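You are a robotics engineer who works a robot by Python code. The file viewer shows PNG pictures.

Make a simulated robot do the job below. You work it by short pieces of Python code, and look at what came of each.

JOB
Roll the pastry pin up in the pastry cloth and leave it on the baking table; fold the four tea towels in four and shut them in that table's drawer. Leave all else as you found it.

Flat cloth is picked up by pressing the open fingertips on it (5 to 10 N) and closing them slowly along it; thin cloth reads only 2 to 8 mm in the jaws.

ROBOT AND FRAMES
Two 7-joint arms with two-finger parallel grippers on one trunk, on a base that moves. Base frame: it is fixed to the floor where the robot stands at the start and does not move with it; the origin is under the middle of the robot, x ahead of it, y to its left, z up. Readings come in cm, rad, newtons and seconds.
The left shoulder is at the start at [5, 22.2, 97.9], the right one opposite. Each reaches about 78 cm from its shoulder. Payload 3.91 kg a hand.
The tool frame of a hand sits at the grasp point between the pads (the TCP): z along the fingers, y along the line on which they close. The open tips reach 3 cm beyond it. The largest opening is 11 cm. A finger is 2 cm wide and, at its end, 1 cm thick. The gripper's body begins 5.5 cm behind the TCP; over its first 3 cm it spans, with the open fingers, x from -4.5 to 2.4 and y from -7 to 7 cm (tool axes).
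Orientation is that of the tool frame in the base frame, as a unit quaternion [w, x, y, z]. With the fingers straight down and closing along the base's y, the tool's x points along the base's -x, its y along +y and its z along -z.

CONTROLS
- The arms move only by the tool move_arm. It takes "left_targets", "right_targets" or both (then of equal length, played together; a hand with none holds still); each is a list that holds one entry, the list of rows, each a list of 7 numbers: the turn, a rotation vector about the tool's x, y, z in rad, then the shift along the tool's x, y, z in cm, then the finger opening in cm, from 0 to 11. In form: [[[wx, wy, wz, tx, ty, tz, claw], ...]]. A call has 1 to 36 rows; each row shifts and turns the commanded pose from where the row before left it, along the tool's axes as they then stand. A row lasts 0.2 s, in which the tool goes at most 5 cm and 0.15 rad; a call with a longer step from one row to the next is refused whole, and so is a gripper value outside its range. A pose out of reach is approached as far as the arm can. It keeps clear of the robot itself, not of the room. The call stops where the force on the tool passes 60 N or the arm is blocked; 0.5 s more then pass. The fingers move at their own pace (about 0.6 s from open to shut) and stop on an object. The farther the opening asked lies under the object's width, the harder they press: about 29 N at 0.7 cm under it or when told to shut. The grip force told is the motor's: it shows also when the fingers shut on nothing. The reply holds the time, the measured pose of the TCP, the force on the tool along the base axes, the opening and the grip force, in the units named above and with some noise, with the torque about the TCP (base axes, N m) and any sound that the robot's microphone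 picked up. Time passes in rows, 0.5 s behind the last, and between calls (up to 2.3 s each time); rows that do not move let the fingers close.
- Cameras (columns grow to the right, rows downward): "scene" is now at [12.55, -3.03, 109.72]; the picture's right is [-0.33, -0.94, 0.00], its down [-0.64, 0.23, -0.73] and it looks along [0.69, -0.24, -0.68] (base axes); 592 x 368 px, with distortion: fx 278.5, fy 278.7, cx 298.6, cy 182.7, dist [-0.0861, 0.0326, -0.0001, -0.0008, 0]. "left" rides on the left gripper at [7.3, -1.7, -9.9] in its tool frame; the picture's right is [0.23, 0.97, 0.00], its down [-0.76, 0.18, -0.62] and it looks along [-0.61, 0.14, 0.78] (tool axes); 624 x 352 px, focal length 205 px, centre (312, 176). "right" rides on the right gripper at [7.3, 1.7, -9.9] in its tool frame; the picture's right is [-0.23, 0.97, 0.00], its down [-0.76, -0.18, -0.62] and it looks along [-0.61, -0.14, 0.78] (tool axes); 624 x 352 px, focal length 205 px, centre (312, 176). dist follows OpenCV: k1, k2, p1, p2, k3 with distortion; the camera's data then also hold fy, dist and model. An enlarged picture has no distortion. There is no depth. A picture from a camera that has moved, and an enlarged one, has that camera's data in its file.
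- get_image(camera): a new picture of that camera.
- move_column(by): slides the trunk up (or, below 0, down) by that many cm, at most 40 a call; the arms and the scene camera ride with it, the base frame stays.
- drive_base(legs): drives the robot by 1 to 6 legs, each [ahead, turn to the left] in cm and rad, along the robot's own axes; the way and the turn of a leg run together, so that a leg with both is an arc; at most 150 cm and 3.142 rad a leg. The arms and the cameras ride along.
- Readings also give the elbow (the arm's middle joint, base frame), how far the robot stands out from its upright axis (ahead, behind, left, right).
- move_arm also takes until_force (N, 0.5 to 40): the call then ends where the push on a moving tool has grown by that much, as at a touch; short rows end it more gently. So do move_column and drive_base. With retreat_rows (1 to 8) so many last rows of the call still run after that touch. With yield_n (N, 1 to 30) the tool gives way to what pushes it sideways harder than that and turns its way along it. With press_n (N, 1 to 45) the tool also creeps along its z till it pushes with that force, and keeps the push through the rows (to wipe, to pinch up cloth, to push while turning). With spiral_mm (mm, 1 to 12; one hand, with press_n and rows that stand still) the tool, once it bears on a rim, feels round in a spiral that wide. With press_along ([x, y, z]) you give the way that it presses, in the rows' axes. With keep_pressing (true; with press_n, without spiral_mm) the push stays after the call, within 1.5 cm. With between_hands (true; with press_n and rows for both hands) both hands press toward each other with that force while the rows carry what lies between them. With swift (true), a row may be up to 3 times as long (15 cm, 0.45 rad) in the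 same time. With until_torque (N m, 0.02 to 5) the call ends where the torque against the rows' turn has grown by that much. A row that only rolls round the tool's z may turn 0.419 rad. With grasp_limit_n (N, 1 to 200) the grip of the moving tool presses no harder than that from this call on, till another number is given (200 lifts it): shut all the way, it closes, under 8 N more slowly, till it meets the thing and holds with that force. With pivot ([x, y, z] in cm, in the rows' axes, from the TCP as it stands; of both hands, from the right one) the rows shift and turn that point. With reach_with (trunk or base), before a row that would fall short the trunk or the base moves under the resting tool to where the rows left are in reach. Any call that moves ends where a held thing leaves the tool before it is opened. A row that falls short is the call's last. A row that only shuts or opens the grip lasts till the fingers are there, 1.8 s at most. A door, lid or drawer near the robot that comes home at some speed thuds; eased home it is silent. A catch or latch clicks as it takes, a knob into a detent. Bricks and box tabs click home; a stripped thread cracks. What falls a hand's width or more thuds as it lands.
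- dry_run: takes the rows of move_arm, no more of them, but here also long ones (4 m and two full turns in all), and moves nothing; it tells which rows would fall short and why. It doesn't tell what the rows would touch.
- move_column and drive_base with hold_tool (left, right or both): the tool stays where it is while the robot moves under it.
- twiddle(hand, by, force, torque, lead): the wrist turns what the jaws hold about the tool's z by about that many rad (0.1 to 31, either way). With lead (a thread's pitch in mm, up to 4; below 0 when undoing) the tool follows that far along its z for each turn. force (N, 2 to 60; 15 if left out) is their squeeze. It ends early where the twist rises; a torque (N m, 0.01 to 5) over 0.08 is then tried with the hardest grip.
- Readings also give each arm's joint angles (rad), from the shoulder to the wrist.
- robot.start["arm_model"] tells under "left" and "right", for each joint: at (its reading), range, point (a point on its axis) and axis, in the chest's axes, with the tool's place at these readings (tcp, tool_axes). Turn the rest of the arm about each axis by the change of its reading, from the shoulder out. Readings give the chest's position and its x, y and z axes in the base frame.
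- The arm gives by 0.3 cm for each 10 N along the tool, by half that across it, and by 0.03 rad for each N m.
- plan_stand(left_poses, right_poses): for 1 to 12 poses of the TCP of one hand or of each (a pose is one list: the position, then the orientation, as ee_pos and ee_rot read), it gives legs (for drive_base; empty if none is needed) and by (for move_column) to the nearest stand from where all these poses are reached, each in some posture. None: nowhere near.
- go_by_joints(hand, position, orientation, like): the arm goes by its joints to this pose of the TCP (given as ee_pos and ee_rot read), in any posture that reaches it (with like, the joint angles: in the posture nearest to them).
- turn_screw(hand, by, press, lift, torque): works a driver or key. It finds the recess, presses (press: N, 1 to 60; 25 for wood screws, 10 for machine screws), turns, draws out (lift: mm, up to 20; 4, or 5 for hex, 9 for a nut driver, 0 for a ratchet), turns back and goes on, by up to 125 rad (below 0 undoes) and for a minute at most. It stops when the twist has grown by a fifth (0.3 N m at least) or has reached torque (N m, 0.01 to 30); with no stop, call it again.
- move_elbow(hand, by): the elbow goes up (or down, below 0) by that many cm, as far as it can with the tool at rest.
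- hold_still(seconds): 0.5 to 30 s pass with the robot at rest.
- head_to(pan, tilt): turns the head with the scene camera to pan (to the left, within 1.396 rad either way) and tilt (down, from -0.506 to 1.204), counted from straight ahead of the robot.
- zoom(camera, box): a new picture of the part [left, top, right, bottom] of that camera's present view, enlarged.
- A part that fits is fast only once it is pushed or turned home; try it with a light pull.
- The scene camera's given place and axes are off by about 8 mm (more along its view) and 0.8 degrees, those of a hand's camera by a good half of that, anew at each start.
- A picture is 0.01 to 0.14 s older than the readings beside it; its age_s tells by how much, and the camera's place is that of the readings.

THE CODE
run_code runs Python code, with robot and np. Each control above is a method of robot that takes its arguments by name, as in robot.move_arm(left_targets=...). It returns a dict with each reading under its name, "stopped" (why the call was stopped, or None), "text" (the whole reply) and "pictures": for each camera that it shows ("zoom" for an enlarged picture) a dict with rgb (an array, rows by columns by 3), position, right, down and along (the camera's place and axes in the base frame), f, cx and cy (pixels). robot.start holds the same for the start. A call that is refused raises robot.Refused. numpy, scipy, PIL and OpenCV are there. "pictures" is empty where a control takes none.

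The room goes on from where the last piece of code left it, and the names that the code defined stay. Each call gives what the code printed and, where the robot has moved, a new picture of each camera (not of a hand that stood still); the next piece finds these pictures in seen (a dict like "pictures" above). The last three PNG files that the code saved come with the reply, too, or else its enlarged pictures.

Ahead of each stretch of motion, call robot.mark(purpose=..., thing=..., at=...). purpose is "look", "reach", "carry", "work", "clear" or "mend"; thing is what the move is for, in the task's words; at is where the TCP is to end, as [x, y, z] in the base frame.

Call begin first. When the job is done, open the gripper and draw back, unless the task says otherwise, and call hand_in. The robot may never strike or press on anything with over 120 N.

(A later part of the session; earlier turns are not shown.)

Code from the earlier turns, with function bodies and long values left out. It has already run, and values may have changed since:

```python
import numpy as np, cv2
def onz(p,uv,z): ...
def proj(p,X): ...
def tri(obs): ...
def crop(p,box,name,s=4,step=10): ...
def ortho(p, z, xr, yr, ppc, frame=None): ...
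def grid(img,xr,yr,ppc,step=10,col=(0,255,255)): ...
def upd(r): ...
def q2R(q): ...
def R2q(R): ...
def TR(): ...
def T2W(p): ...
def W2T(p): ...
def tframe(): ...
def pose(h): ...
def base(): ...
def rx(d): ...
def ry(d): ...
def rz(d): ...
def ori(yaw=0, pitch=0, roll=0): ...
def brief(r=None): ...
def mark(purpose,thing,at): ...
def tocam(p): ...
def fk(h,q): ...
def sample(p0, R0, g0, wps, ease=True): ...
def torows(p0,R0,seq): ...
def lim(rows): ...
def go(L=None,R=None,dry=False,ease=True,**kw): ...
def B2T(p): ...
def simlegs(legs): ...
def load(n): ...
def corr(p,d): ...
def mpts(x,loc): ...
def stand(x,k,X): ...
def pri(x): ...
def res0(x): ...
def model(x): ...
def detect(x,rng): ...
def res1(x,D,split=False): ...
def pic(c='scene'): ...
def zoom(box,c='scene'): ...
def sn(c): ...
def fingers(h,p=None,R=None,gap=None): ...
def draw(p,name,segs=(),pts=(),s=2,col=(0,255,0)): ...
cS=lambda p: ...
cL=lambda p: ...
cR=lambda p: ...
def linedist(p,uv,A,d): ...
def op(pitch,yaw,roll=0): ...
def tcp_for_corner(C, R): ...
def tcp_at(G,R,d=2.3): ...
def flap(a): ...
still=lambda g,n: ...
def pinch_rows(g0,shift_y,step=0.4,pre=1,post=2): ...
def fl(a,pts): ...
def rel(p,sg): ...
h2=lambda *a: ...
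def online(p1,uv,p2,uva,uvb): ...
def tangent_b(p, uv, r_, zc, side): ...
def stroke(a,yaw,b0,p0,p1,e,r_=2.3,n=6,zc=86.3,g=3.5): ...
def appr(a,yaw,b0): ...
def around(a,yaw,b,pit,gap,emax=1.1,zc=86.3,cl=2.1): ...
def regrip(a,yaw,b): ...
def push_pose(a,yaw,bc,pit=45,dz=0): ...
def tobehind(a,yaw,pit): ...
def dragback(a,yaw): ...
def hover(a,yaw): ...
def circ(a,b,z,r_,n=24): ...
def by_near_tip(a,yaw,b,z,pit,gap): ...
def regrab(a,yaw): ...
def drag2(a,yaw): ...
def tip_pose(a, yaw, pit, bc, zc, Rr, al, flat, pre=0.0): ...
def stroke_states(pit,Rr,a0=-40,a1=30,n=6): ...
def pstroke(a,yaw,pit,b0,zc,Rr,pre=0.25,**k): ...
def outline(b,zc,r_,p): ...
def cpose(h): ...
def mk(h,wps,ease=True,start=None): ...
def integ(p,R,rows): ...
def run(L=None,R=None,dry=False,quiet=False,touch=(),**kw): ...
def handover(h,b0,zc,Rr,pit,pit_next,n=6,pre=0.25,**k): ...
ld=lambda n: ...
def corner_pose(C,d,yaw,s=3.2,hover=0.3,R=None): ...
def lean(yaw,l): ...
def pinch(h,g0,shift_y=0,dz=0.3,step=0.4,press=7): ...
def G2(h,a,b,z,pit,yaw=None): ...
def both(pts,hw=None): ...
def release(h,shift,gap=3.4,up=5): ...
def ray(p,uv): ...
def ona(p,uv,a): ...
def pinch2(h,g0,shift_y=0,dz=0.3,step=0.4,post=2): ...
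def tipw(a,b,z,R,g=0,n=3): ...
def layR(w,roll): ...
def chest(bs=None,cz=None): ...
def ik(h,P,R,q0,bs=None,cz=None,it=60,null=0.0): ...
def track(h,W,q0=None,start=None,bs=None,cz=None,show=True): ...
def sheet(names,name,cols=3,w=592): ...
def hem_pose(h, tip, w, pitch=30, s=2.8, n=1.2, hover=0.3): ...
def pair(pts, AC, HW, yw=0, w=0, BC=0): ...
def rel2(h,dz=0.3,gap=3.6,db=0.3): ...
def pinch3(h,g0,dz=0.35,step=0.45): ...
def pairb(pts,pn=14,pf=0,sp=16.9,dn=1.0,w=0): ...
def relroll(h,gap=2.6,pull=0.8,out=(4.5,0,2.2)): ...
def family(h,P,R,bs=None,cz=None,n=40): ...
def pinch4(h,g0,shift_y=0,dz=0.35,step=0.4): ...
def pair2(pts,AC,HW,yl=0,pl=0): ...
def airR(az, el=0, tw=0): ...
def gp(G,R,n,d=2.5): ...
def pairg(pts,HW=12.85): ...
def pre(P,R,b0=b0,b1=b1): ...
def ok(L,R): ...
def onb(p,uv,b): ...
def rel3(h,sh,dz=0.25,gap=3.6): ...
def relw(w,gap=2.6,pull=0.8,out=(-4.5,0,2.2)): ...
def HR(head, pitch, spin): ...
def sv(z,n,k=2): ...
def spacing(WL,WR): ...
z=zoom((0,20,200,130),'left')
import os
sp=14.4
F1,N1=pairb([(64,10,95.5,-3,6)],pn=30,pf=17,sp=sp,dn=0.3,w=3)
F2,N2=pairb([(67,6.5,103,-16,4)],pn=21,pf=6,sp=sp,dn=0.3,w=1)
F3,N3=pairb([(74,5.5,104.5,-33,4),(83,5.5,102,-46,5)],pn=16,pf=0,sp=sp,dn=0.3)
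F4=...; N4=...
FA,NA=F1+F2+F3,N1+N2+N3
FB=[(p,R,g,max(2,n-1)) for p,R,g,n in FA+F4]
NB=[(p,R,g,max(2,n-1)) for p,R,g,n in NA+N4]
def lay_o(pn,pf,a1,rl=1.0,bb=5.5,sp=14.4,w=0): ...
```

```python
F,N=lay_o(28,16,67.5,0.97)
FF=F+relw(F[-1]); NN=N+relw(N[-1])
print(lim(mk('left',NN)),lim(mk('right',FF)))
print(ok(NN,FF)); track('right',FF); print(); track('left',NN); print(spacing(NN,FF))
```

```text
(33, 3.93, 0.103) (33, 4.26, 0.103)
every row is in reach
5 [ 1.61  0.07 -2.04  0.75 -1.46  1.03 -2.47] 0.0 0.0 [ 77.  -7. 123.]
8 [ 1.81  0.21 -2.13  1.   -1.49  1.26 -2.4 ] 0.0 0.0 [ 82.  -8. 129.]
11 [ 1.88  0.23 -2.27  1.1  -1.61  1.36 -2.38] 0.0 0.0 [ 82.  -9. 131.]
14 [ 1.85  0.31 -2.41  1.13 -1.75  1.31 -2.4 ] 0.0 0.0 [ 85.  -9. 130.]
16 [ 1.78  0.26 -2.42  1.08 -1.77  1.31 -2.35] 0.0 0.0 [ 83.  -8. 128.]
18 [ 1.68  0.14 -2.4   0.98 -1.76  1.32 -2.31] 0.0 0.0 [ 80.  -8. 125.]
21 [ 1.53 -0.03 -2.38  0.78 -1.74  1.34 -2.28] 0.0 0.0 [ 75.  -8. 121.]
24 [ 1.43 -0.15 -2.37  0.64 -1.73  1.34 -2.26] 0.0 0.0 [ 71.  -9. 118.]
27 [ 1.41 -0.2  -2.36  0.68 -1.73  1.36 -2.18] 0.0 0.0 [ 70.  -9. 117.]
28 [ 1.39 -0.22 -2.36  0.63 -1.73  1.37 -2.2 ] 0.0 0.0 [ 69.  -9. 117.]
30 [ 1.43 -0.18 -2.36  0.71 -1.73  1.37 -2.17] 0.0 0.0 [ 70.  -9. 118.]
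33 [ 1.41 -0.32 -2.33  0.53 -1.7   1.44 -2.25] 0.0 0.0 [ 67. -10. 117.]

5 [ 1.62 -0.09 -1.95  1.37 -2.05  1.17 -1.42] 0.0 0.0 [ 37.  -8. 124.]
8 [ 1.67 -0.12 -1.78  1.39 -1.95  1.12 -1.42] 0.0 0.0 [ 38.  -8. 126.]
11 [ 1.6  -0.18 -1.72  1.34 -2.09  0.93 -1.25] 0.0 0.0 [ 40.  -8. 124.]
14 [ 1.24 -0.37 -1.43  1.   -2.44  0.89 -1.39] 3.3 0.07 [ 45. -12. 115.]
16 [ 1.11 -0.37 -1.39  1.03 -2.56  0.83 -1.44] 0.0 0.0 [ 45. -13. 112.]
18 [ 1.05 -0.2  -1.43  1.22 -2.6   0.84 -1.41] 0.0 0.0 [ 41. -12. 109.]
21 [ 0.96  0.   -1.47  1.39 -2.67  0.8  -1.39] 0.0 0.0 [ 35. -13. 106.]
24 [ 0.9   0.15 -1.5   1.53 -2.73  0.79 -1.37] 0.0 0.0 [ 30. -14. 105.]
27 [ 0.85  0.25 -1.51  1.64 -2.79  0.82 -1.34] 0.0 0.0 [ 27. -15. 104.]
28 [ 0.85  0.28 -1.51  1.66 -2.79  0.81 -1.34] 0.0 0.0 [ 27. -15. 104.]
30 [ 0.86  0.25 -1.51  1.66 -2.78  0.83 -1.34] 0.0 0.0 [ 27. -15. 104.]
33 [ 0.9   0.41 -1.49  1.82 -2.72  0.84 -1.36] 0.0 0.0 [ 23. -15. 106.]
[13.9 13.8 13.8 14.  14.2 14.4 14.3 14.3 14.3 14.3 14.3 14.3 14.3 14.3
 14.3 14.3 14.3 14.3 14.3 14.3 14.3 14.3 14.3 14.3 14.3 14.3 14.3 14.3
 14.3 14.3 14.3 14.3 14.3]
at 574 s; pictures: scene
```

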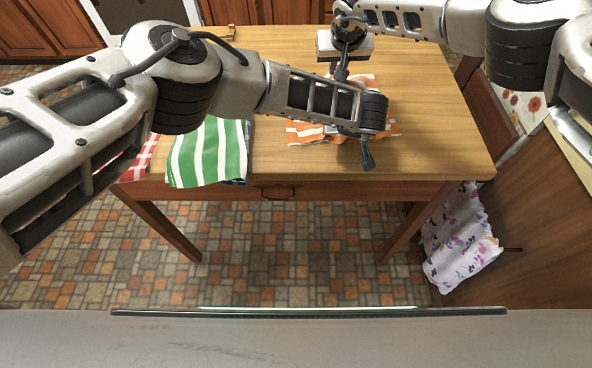

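```python
sp=14.4
F1,N1=pairb([(64,9.5,95.5,-3,6)],pn=32,pf=20,sp=sp,dn=0.3,w=3)
F2,N2=pairb([(69,6.5,102,-16,4),(76.5,5.5,104,-32,4),(85,5.5,102,-43,5)],pn=28,pf=16,sp=sp,dn=0.3)
FA,NA=F1+F2,N1+N2
t=ok(NA,FA); print(t)
if t.startswith('every row'):
    mark('work','orange tea towel',NA[-1][0])
    r=go(NA,FA,grasp_limit_n=200)
z=zoom((300,40,520,200)); sv(z,'z0',1.5)
```

```text
every row is in reach
stopped=None left joints allow a turn about the tool's z of: [2.094, -2.094] | right joints allow a turn about the tool's z of: [5.585, -0.524] | stops so far: 1, the hardest at 64 N
l p=[83.4, 4.3, 103.5] z=[0.6, 0.47, -0.65] y=[-0.73, -0.0, -0.68] gap=0.35 gf=28.8 F=[-2.4, -0.9, 0.3] q=[1.46, -0.32, -1.72, 1.11, -2.22, 0.73, -1.18] el=[44.0, -10.0, 120.0]
r p=[83.1, 19.1, 104.1] z=[0.65, 0.27, -0.71] y=[-0.73, -0.0, -0.68] gap=1.21 gf=28.1 F=[-0.6, -0.0, 2.0] q=[1.76, 0.32, -2.19, 1.08, -1.89, 1.45, -2.43] el=[85.0, -9.0, 128.0]
base=[55.106, -42.497, 0.004] chestz=123.4 t=578.7 out=[64.0, 29.0, 29.0, 37.0]
at 579 s; pictures: scene, right, left, z0.png
```

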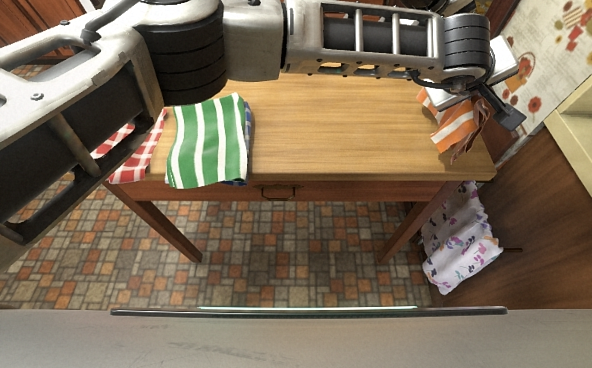

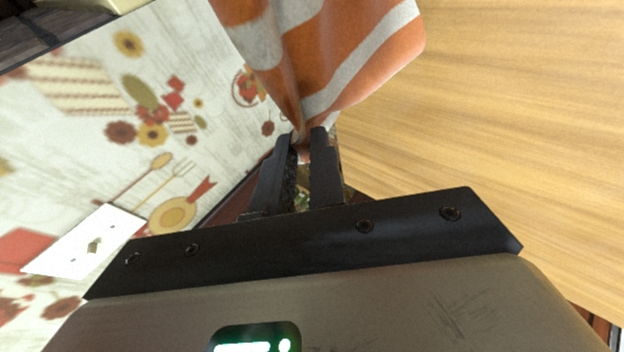

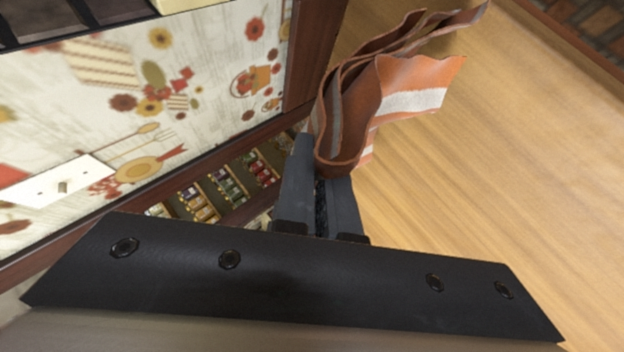

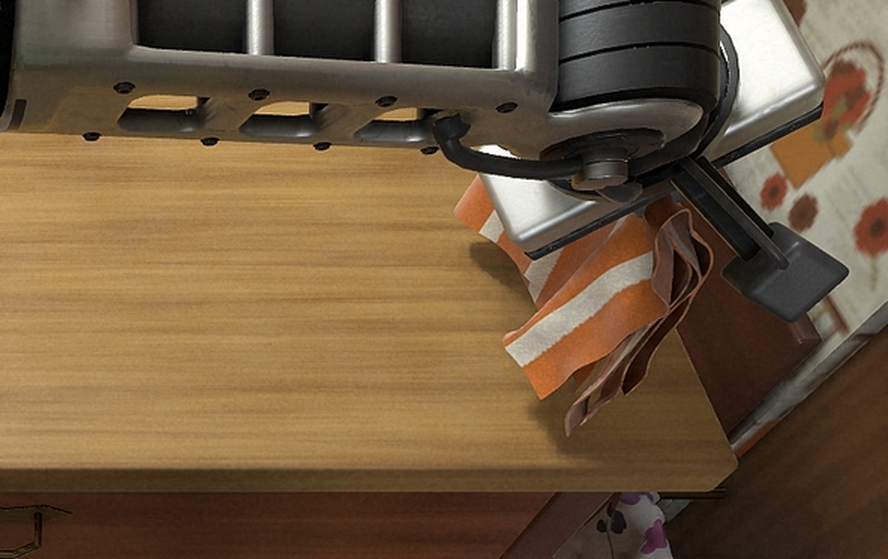

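```python
ZL=zoom((270,0,520,190),'left'); sv(ZL,'l0',2)
ZS=zoom((400,70,510,175)); sv(ZS,'z0',2)
ZR=zoom((190,0,450,170),'right'); sv(ZR,'r0',1.5)
print(ZL['rgb'].shape,ZS['rgb'].shape)
```

```text
(352, 624, 3) (373, 592, 3)
at 583 s; pictures: l0.png, z0.png, r0.png
```

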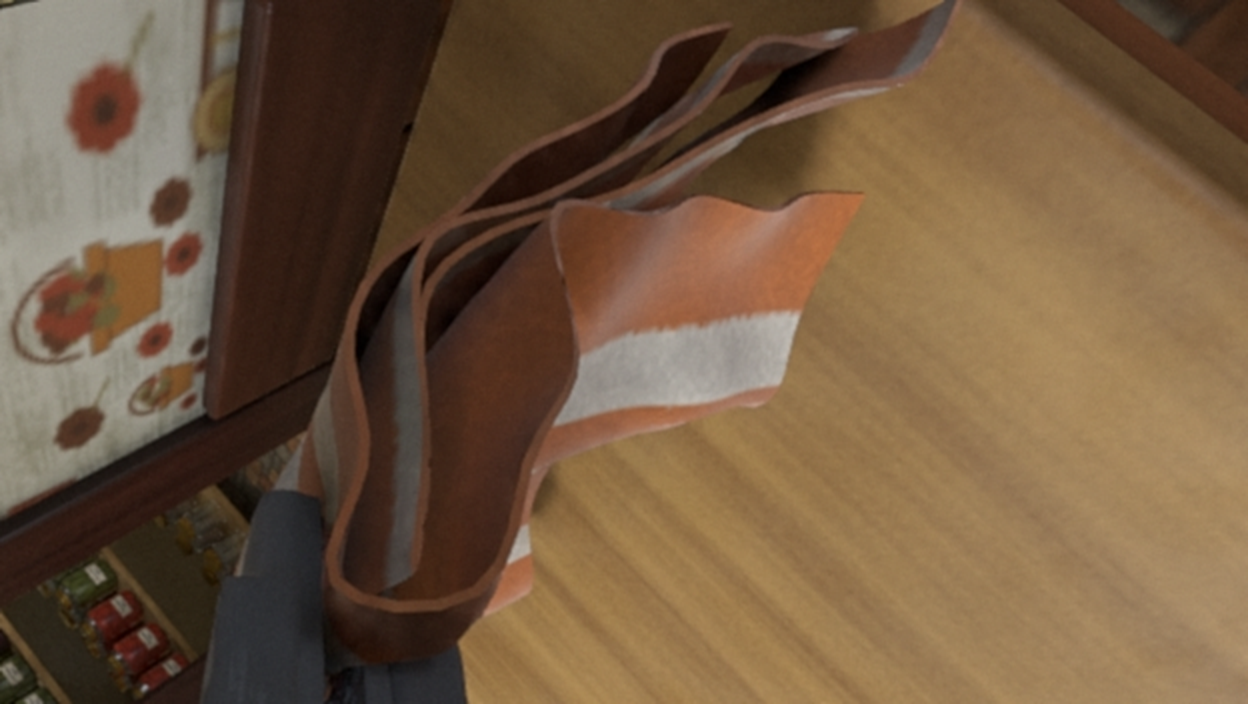

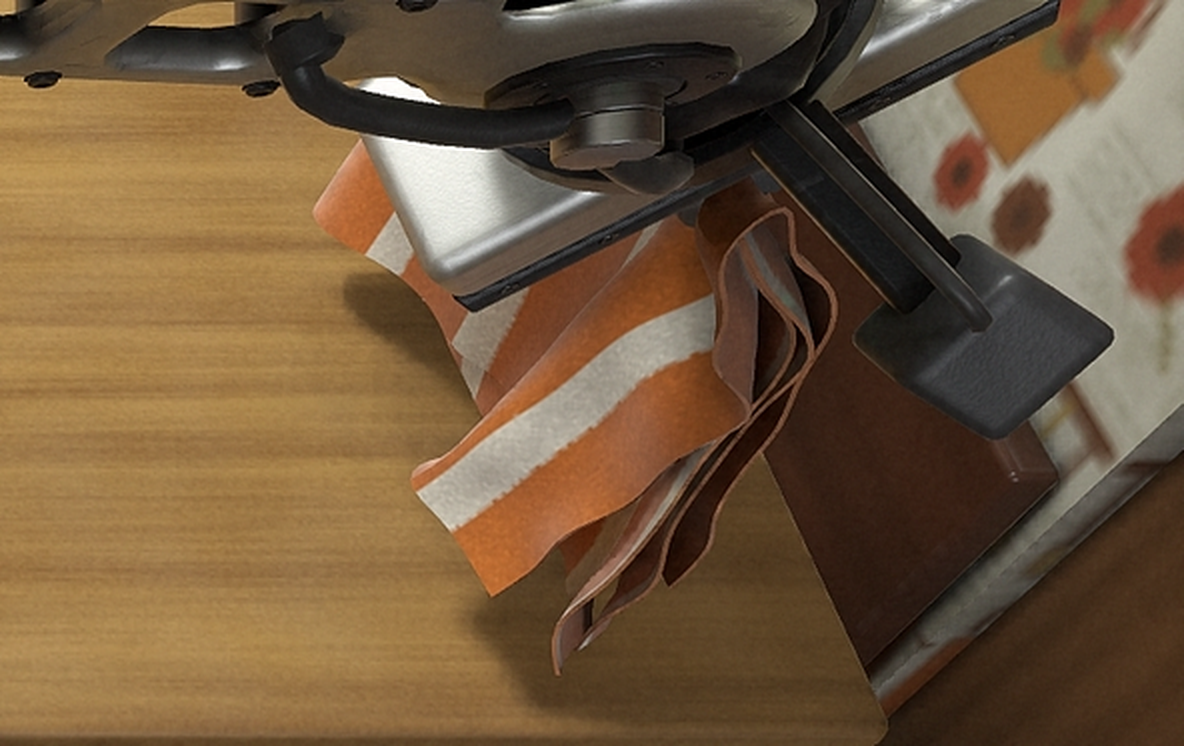

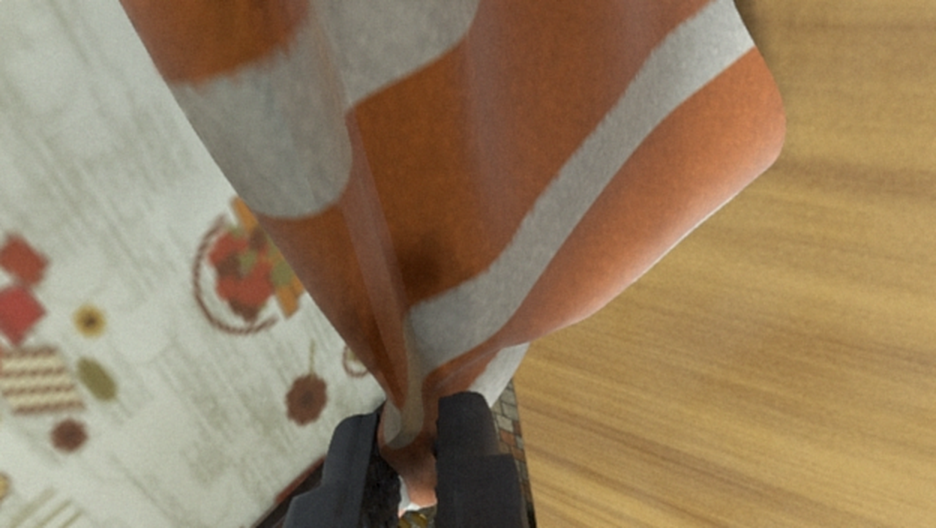

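```python
for n,a,b in [('outL',(862,193),(492,597)),('inL',(957,-3),(558,675)),('inR',(857,32),(580,650)),('outR',(730,25),(668,587)),('whiteL',(800,312),(455,530))]:
    print(n,tri([(ZL,np.array(a)/2),(ZS,np.array(b)/2)]))
print('bulge',tri([(ZR,np.array((783,120))/1.5),(ZS,np.array((315,212))/2)]))
```

```text
outL (array([83.98379504,  2.33099757, 88.58053941]), [0.01, 0.01])
inL (array([85.06561854, -0.55513523, 88.62086196]), [0.02, 0.02])
inR (array([86.1882813 ,  0.61969029, 88.28081727]), [0.06, 0.06])
outR (array([87.39540346,  0.68909845, 91.09923944]), [0.02, 0.02])
whiteL (array([83.11793167,  4.33321942, 89.28541769]), [0.01, 0.01])
bulge (array([82.56084004, 18.87953772, 88.77306587]), [0.15, 0.15])
at 583 s; pictures: none, as the robot has not moved
```

```python
def lay2(a1,re,bb=7.5):
    return pairb([(86,bb,100,-43,3),(83,bb,97.3,-44,2),(78,bb,94.2,-43,2),(72,bb-0.7,90.4,-41,3),(a1+2.5,4.5,87.2,re-1,3),(a1,2.2,86,re,3)],pn=28,pf=16,sp=14.4,dn=0.3)
for a1,re in [(64,-37),(65,-38),(66,-39)]:
    F,N=lay2(a1,re); FF=F+relw(F[-1],out=(-3.8,0,2.6)); NN=N+relw(N[-1],out=(-3.8,0,2.6))
    print(a1,re,lim(mk('left',NN)),ok(NN,FF)[:300])
F,N=lay2(65,-38); FF=F+relw(F[-1],out=(-3.8,0,2.6)); NN=N+relw(N[-1],out=(-3.8,0,2.6)); track('right',FF); print(); track('left',NN)
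```

```text
64 -37 (22, 2.99, 0.02) right hand would fall short: row 12 (row 12: the arm is stretched; short by 2.4 cm and 0.017 rad; the last pose is in reach with the trunk moved by -15.0 cm; with reach_with the robot looks for a place from which the rows are in reach)
65 -38 (22, 2.99, 0.012) every row is in reach
66 -39 (22, 2.99, 0.013) every row is in reach
3 [ 1.69  0.28 -2.2   0.95 -1.9   1.39 -2.47] 0.0 0.0 [ 84.  -8. 126.]
5 [ 1.62  0.18 -2.2   0.86 -1.9   1.4  -2.44] 0.0 0.0 [ 81.  -8. 124.]
7 [ 1.52  0.03 -2.19  0.69 -1.89  1.4  -2.43] 0.0 0.0 [ 77.  -8. 121.]
10 [ 1.37 -0.18 -2.17  0.38 -1.88  1.37 -2.48] 0.0 0.0 [ 70.  -9. 116.]
13 [ 1.28 -0.29 -2.17  0.28 -1.88  1.36 -2.44] 0.0 0.0 [ 67. -11. 114.]
16 [ 1.31 -0.26 -2.18  0.47 -1.89  1.4  -2.29] 0.0 0.0 [ 68. -10. 115.]
17 [ 1.28 -0.31 -2.18  0.39 -1.88  1.4  -2.32] 0.0 0.0 [ 67. -11. 114.]
19 [ 1.33 -0.24 -2.17  0.52 -1.88  1.41 -2.27] 0.0 0.0 [ 68. -10. 116.]
22 [ 1.22 -0.37 -1.57  0.29 -2.47  1.53 -2.43] 0.0 0.0 [ 65. -12. 114.]

3 [ 1.3  -0.37 -1.56  0.96 -2.32  0.75 -1.39] 0.0 0.0 [ 45. -11. 116.]
5 [ 1.25 -0.25 -1.59  1.1  -2.41  0.72 -1.32] 0.0 0.0 [ 42. -11. 114.]
7 [ 1.2  -0.09 -1.63  1.26 -2.48  0.71 -1.28] 0.0 0.0 [ 37. -10. 113.]
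10 [ 1.15  0.09 -1.67  1.42 -2.56  0.7  -1.25] 0.0 0.0 [ 32. -10. 111.]
13 [ 1.08  0.22 -1.7   1.56 -2.68  0.72 -1.2 ] 0.0 0.0 [ 28. -12. 109.]
16 [ 1.04  0.31 -1.71  1.68 -2.76  0.76 -1.17] 0.0 0.0 [ 26. -13. 108.]
17 [ 1.04  0.33 -1.71  1.7  -2.76  0.75 -1.17] 0.0 0.0 [ 25. -13. 109.]
19 [ 1.05  0.31 -1.7   1.69 -2.75  0.77 -1.17] 0.0 0.0 [ 26. -12. 109.]
22 [ 1.11  0.45 -1.7   1.84 -2.69  0.78 -1.19] 0.0 0.0 [ 22. -13. 111.]
at 586 s; pictures: scene
```

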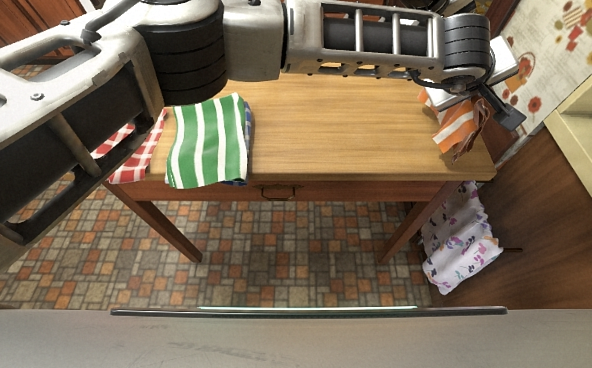

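```python
F,N=pairb([(86,7.3,100,-43,3),(83,7.3,97.3,-44,2),(78,7,94.2,-43,2),(72.3,5.8,90.4,-41,3),(68,3.9,87.3,-40,3),(66,2.2,86,-39,3)],pn=28,pf=17.5,sp=14.5,dn=0.3)
t=ok(N,F); print(t)
if t.startswith('every row'):
    mark('work','orange tea towel',N[-1][0])
    r=go(N,F)
z=zoom((300,70,470,200)); sv(z,'z0',2)
```

```text
every row is in reach
stopped=None left joints allow a turn about the tool's z of: [2.443, -5.061] | right joints allow a turn about the tool's z of: [5.411, -0.698] | stops so far: 1, the hardest at 64 N
l p=[64.5, 0.9, 87.7] z=[0.56, 0.47, -0.68] y=[-0.77, -0.0, -0.63] gap=0.35 gf=29.2 F=[-1.6, -0.4, -0.8] q=[1.16, 0.26, -1.86, 1.64, -2.8, 0.69, -0.97] el=[27.0, -11.0, 111.0]
r p=[64.2, 15.8, 88.2] z=[0.61, 0.3, -0.73] y=[-0.77, 0.0, -0.64] gap=1.21 gf=27.6 F=[2.2, 0.9, 2.8] q=[1.3, -0.22, -2.12, 0.54, -1.99, 1.41, -2.26] el=[69.0, -10.0, 115.0]
base=[55.106, -42.497, 0.004] chestz=123.3 t=591.7 out=[61.0, 29.0, 34.0, 29.0]
at 592 s; pictures: scene, right, left, z0.png
```

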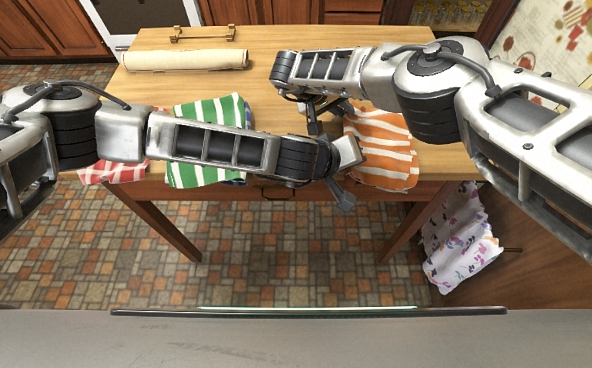

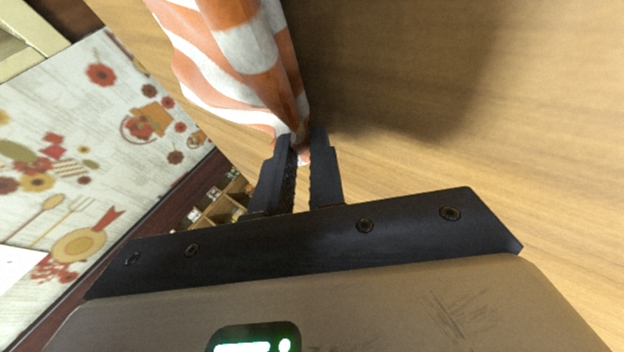

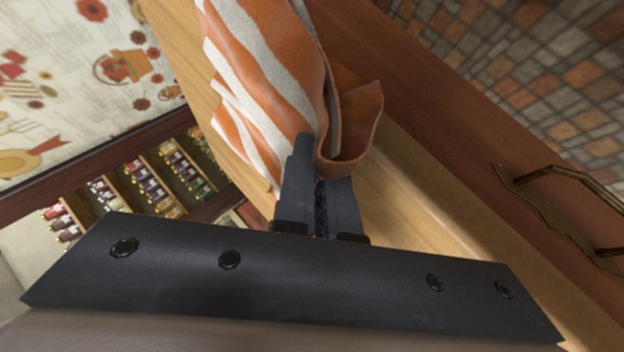

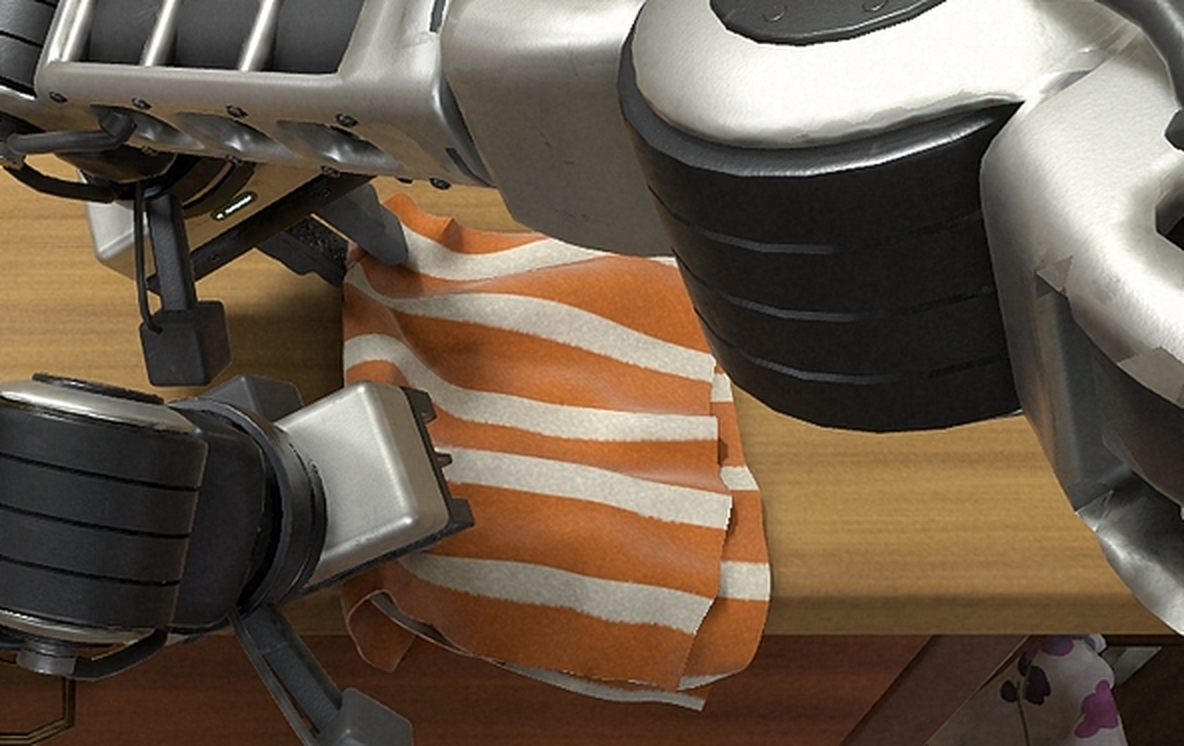

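```python
ZL=zoom((230,0,440,190),'left'); sv(ZL,'l0',2)
ZS=zoom((335,150,425,205)); sv(ZS,'z0',2)
ZR=zoom((150,0,400,170),'right'); sv(ZR,'r0',1.5)
```

```text
at 592 s; pictures: l0.png, z0.png, r0.png
```

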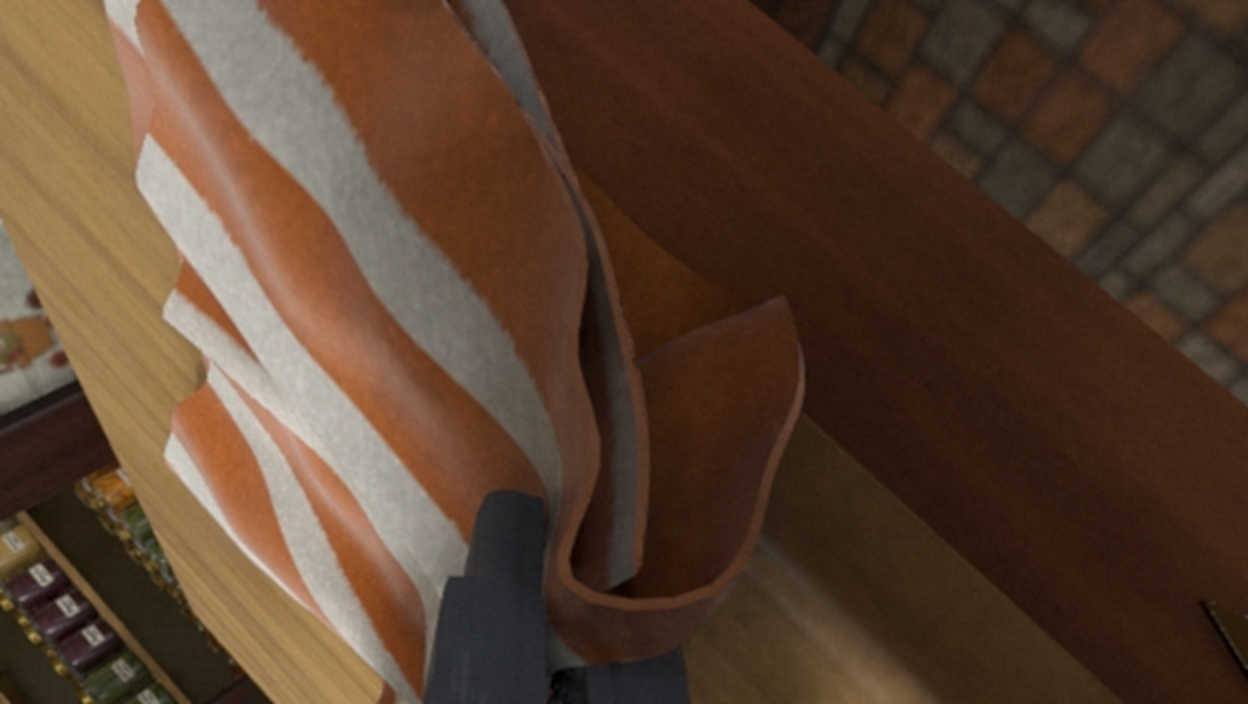

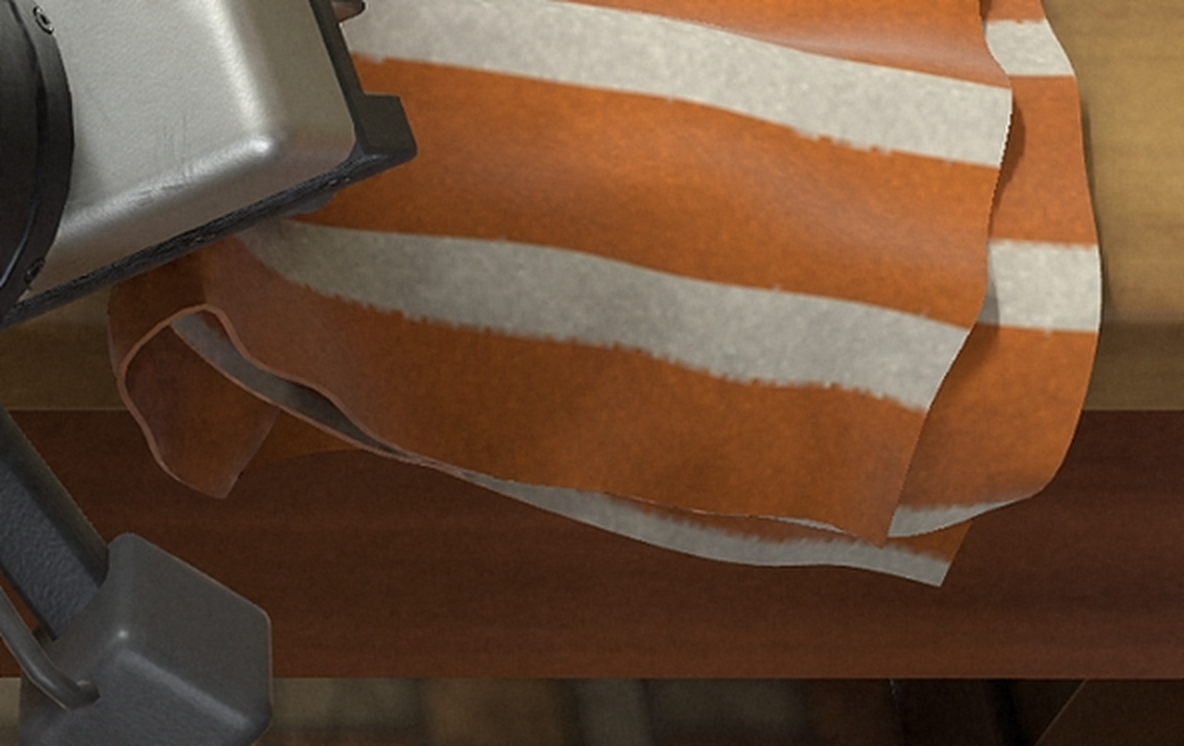

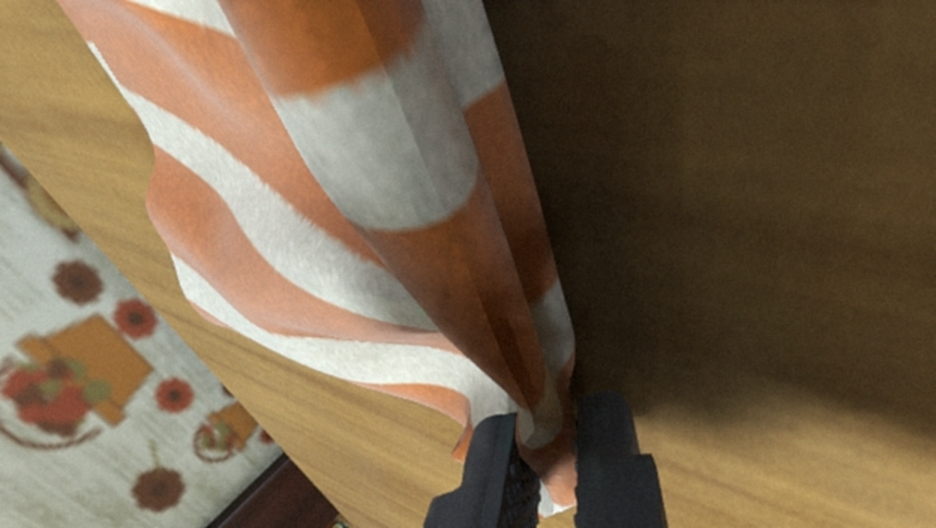

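```python
print('wave',tri([(ZL,np.array((783,295))/2),(ZS,np.array((226,497))/2)]))
print('loop top',tri([(ZL,np.array((585,595))/2),(ZS,np.array((205,307))/2)]))
for n,uv in [('topcorner',(885,545)),('third',(943,585)),('second',(1040,490)),('mid',(600,500))]:
    print(n,[np.round(onz(ZS,np.array(uv)/2,zz),1) for zz in (82,83.5,85)])
```

```text
wave (array([65.47096243, -2.46695524, 83.13922349]), [0.01, 0.01])
loop top (array([64.25098799, -2.21784237, 88.33792601]), [0.11, 0.11])
topcorner [array([76.5, -2.7, 82. ]), array([75.9, -3.6, 83.5]), array([75.2, -4.5, 85. ])]
third [array([77.3, -3.5, 82. ]), array([76.6, -4.4, 83.5]), array([76. , -5.2, 85. ])]
second [array([79.3, -1.7, 82. ]), array([78.6, -2.6, 83.5]), array([77.8, -3.5, 85. ])]
mid [array([71.9, -1.9, 82. ]), array([71.4, -2.8, 83.5]), array([70.9, -3.6, 85. ])]
at 592 s; pictures: none, as the robot has not moved
```

```python
def relo(w,db=1.0):
    p,R=w[0],w[1]; y=R[:,1]*np.sign(R[2,1]); p1=p+np.array([-0.5,db,-0.2]); gap=3.0
    return [(p1,R,0,2),(p1+y*(gap/2-0.3),R,gap,2),(p1+y*(gap/2-0.3)+[-3.6,-0.8,2.8],R,gap,3)]
FF=relo(F[-1]); NN=relo(N[-1])
print(ok(NN,FF)); track('right',FF); track('left',NN)
```

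```text
every row is in reach
2 [ 1.26 -0.29 -2.11  0.35 -1.98  1.38 -2.35] 0.0 0.0 [ 67. -11. 114.]
4 [ 1.31 -0.22 -2.11  0.51 -1.98  1.4  -2.29] 0.0 0.0 [ 69. -10. 115.]
7 [ 1.35 -0.28 -2.09  0.5  -1.96  1.48 -2.29] 0.0 0.0 [ 67. -10. 116.]
2 [ 1.17  0.26 -1.87  1.63 -2.78  0.66 -0.98] 0.0 0.0 [ 27. -11. 111.]
4 [ 1.18  0.24 -1.86  1.63 -2.75  0.68 -0.98] 0.0 0.0 [ 28. -10. 112.]
7 [ 1.25  0.37 -1.86  1.8  -2.73  0.72 -0.99] 0.0 0.0 [ 24. -11. 114.]
at 592 s; pictures: scene
```

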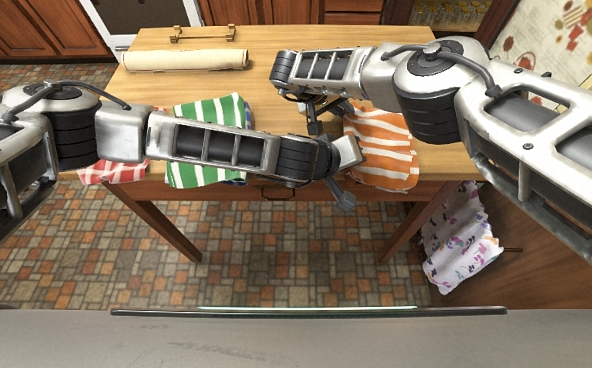

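```python
FF=relo(F[-1],0.8); NN=relo(N[-1],0.8)
mark('clear','orange tea towel',NN[-1][0])
r=go(NN,FF)
z=zoom((300,70,470,200)); sv(z,'z0',2)
```

```text
stopped=None left joints allow a turn about the tool's z of: [2.443, -5.236] | right joints allow a turn about the tool's z of: [5.411, -0.698] | stops so far: 1, the hardest at 64 N
l p=[61.4, 0.9, 91.3] z=[0.55, 0.47, -0.69] y=[-0.78, 0.0, -0.63] gap=2.99 gf=0.0 F=[-2.1, -2.0, -0.9] q=[1.26, 0.36, -1.87, 1.8, -2.72, 0.72, -0.98] el=[24.0, -11.0, 114.0]
r p=[61.1, 15.8, 91.6] z=[0.6, 0.3, -0.74] y=[-0.78, 0.0, -0.63] gap=3.01 gf=0.1 F=[1.3, 0.1, -0.2] q=[1.35, -0.28, -2.09, 0.5, -1.96, 1.47, -2.29] el=[67.0, -10.0, 116.0]
base=[55.106, -42.497, 0.004] chestz=123.4 t=593.9 out=[61.0, 29.0, 37.0, 29.0]
at 594 s; pictures: scene, right, left, z0.png
```

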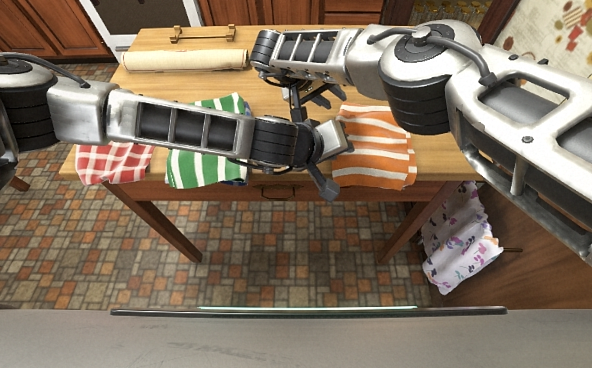

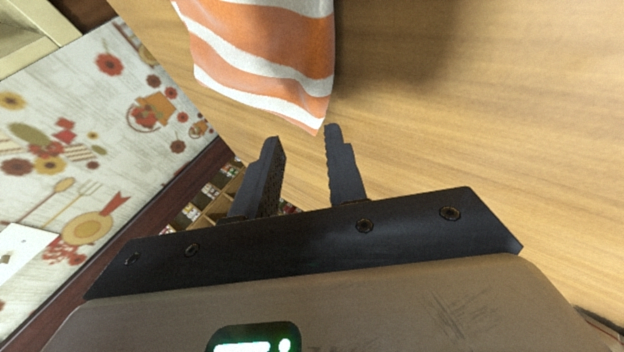

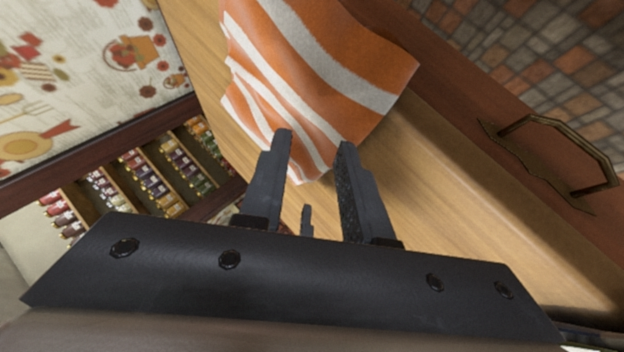

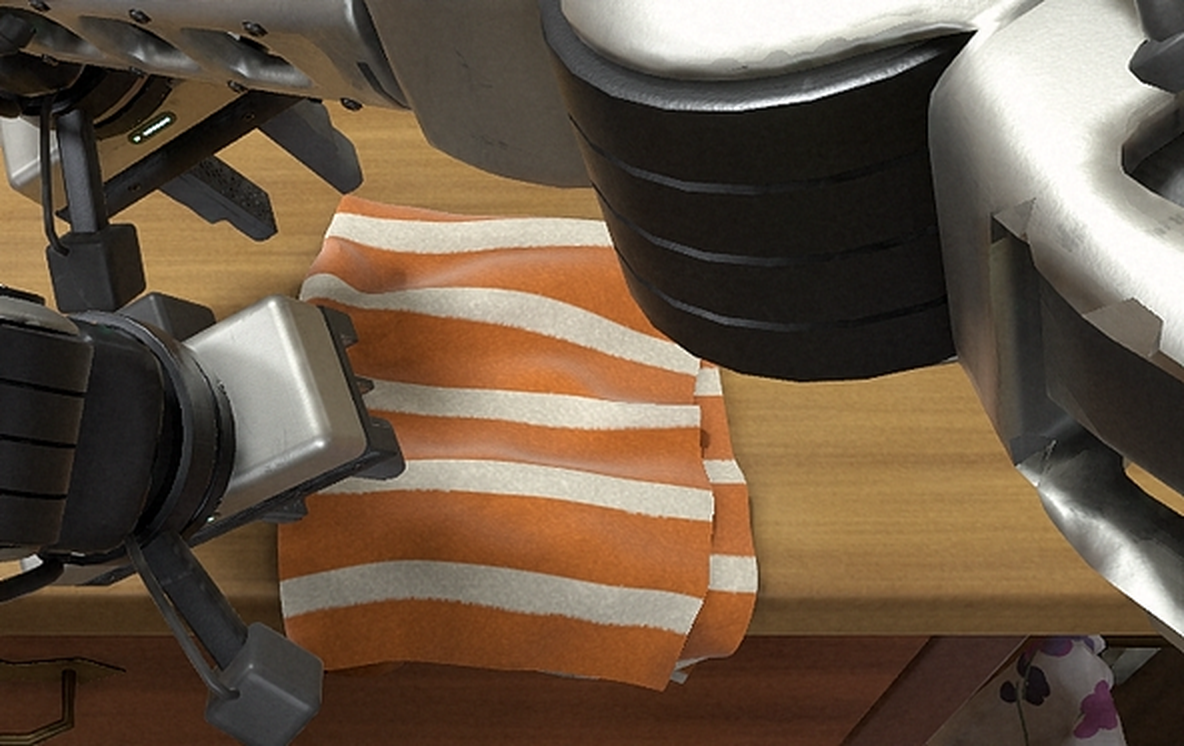

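```python
brief()
ZL=zoom((455,85,624,225),'left'); sv(ZL,'l0',2)
ZS=zoom((245,172,315,212)); sv(ZS,'z0',2)
draw(ZL,'l1.png',[((46.6,0.45,72.4),(51,0.45,72.4)),((40,0.6,83.9),(60,0.6,83.9)),((40,0.6,80),(60,0.6,80))],[(44.85,3.2,72.4),(52.8,3.2,72.4)])
```

```text
l p=[61.4, 0.9, 91.3] z=[0.55, 0.47, -0.69] y=[-0.78, 0.0, -0.63] gap=2.99 gf=0.0 F=[-2.1, -2.0, -0.9] q=[1.26, 0.36, -1.87, 1.8, -2.72, 0.72, -0.98] el=[24.0, -11.0, 114.0]
r p=[61.1, 15.8, 91.6] z=[0.6, 0.3, -0.74] y=[-0.78, 0.0, -0.63] gap=3.01 gf=0.1 F=[1.3, 0.1, -0.2] q=[1.35, -0.28, -2.09, 0.5, -1.96, 1.47, -2.29] el=[67.0, -10.0, 116.0]
base=[55.106, -42.497, 0.004] chestz=123.4 t=593.9 out=[61.0, 29.0, 37.0, 29.0]
at 595 s; pictures: l0.png, z0.png, l1.png
```

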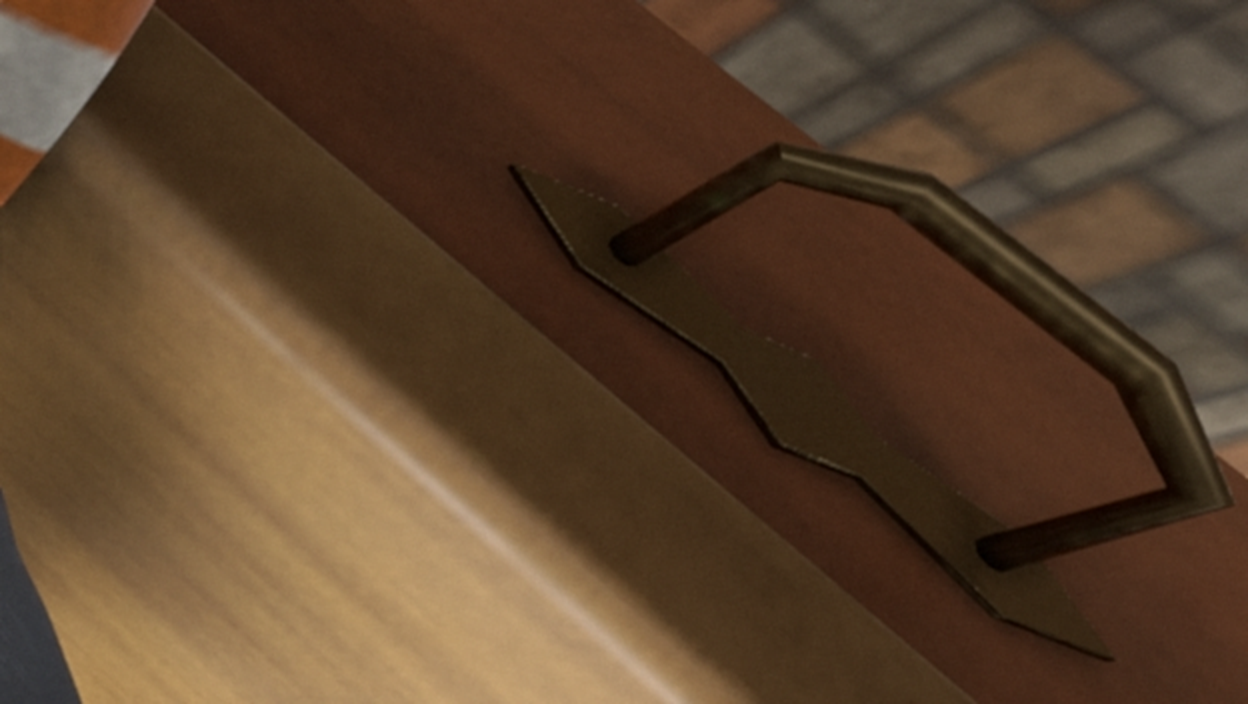

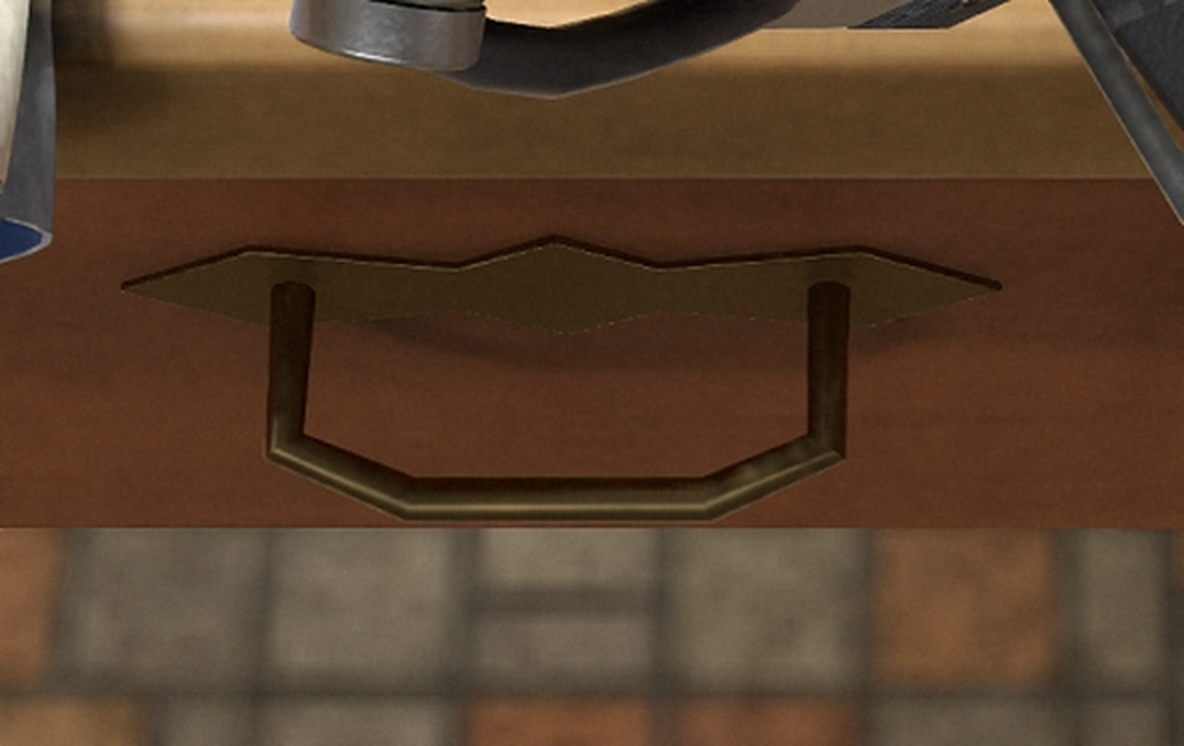

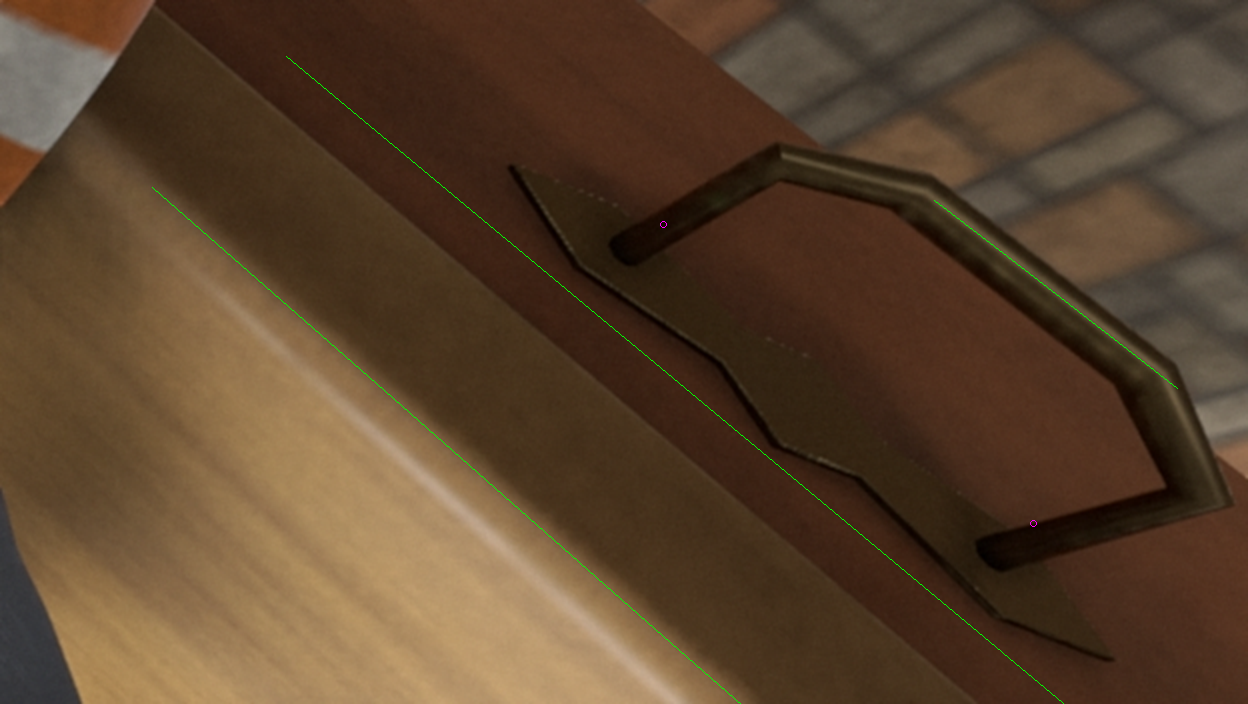

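```python
for n,a,b in [('plateR',(512,166),(1000,287)),('plateL',(1112,659),(122,288)),('postR',(625,248),(829,291)),('postL',(992,552),(293,291)),('kneeR',(781,163),(828,445)),('kneeL',(1197,497),(287,447)),('barR',(915,192),(712,499)),('barL',(1143,373),(408,499))]:
    print(n,[np.round(x,2) for x in tri([(ZL,np.array(a)/2),(ZS,np.array(b)/2)])])
print('top underside edge',np.round(onb(ZL,np.array((560,345))/2,0.6),1),np.round(onb(ZS,np.array((600,179))/2,0.6),1))
print('drawer lower edge',np.round(onb(ZL,np.array((720,65))/2,3.6),1),np.round(onb(ZS,np.array((600,528))/2,3.6),1))
```

```text
plateR [array([55.42,  3.82, 72.86]), array([0.01, 0.01])]
plateL [array([42.24,  3.77, 72.98]), array([0.01, 0.01])]
postR [array([52.85,  3.79, 72.73]), array([0.03, 0.03])]
postL [array([44.81,  3.71, 72.93]), array([0.01, 0.01])]
kneeR [array([52.86,  1.17, 72.75]), array([0., 0.])]
kneeL [array([44.86,  1.23, 72.69]), array([0.04, 0.04])]
barR [array([51.13,  0.67, 72.01]), array([0.01, 0.01])]
barL [array([46.56,  0.91, 71.58]), array([0., 0.])]
top underside edge [54.6  0.6 81. ] [50.1  0.6 81. ]
drawer lower edge [53.3  3.6 65.7] [48.9  3.6 65.6]
at 595 s; pictures: none, as the robot has not moved
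```

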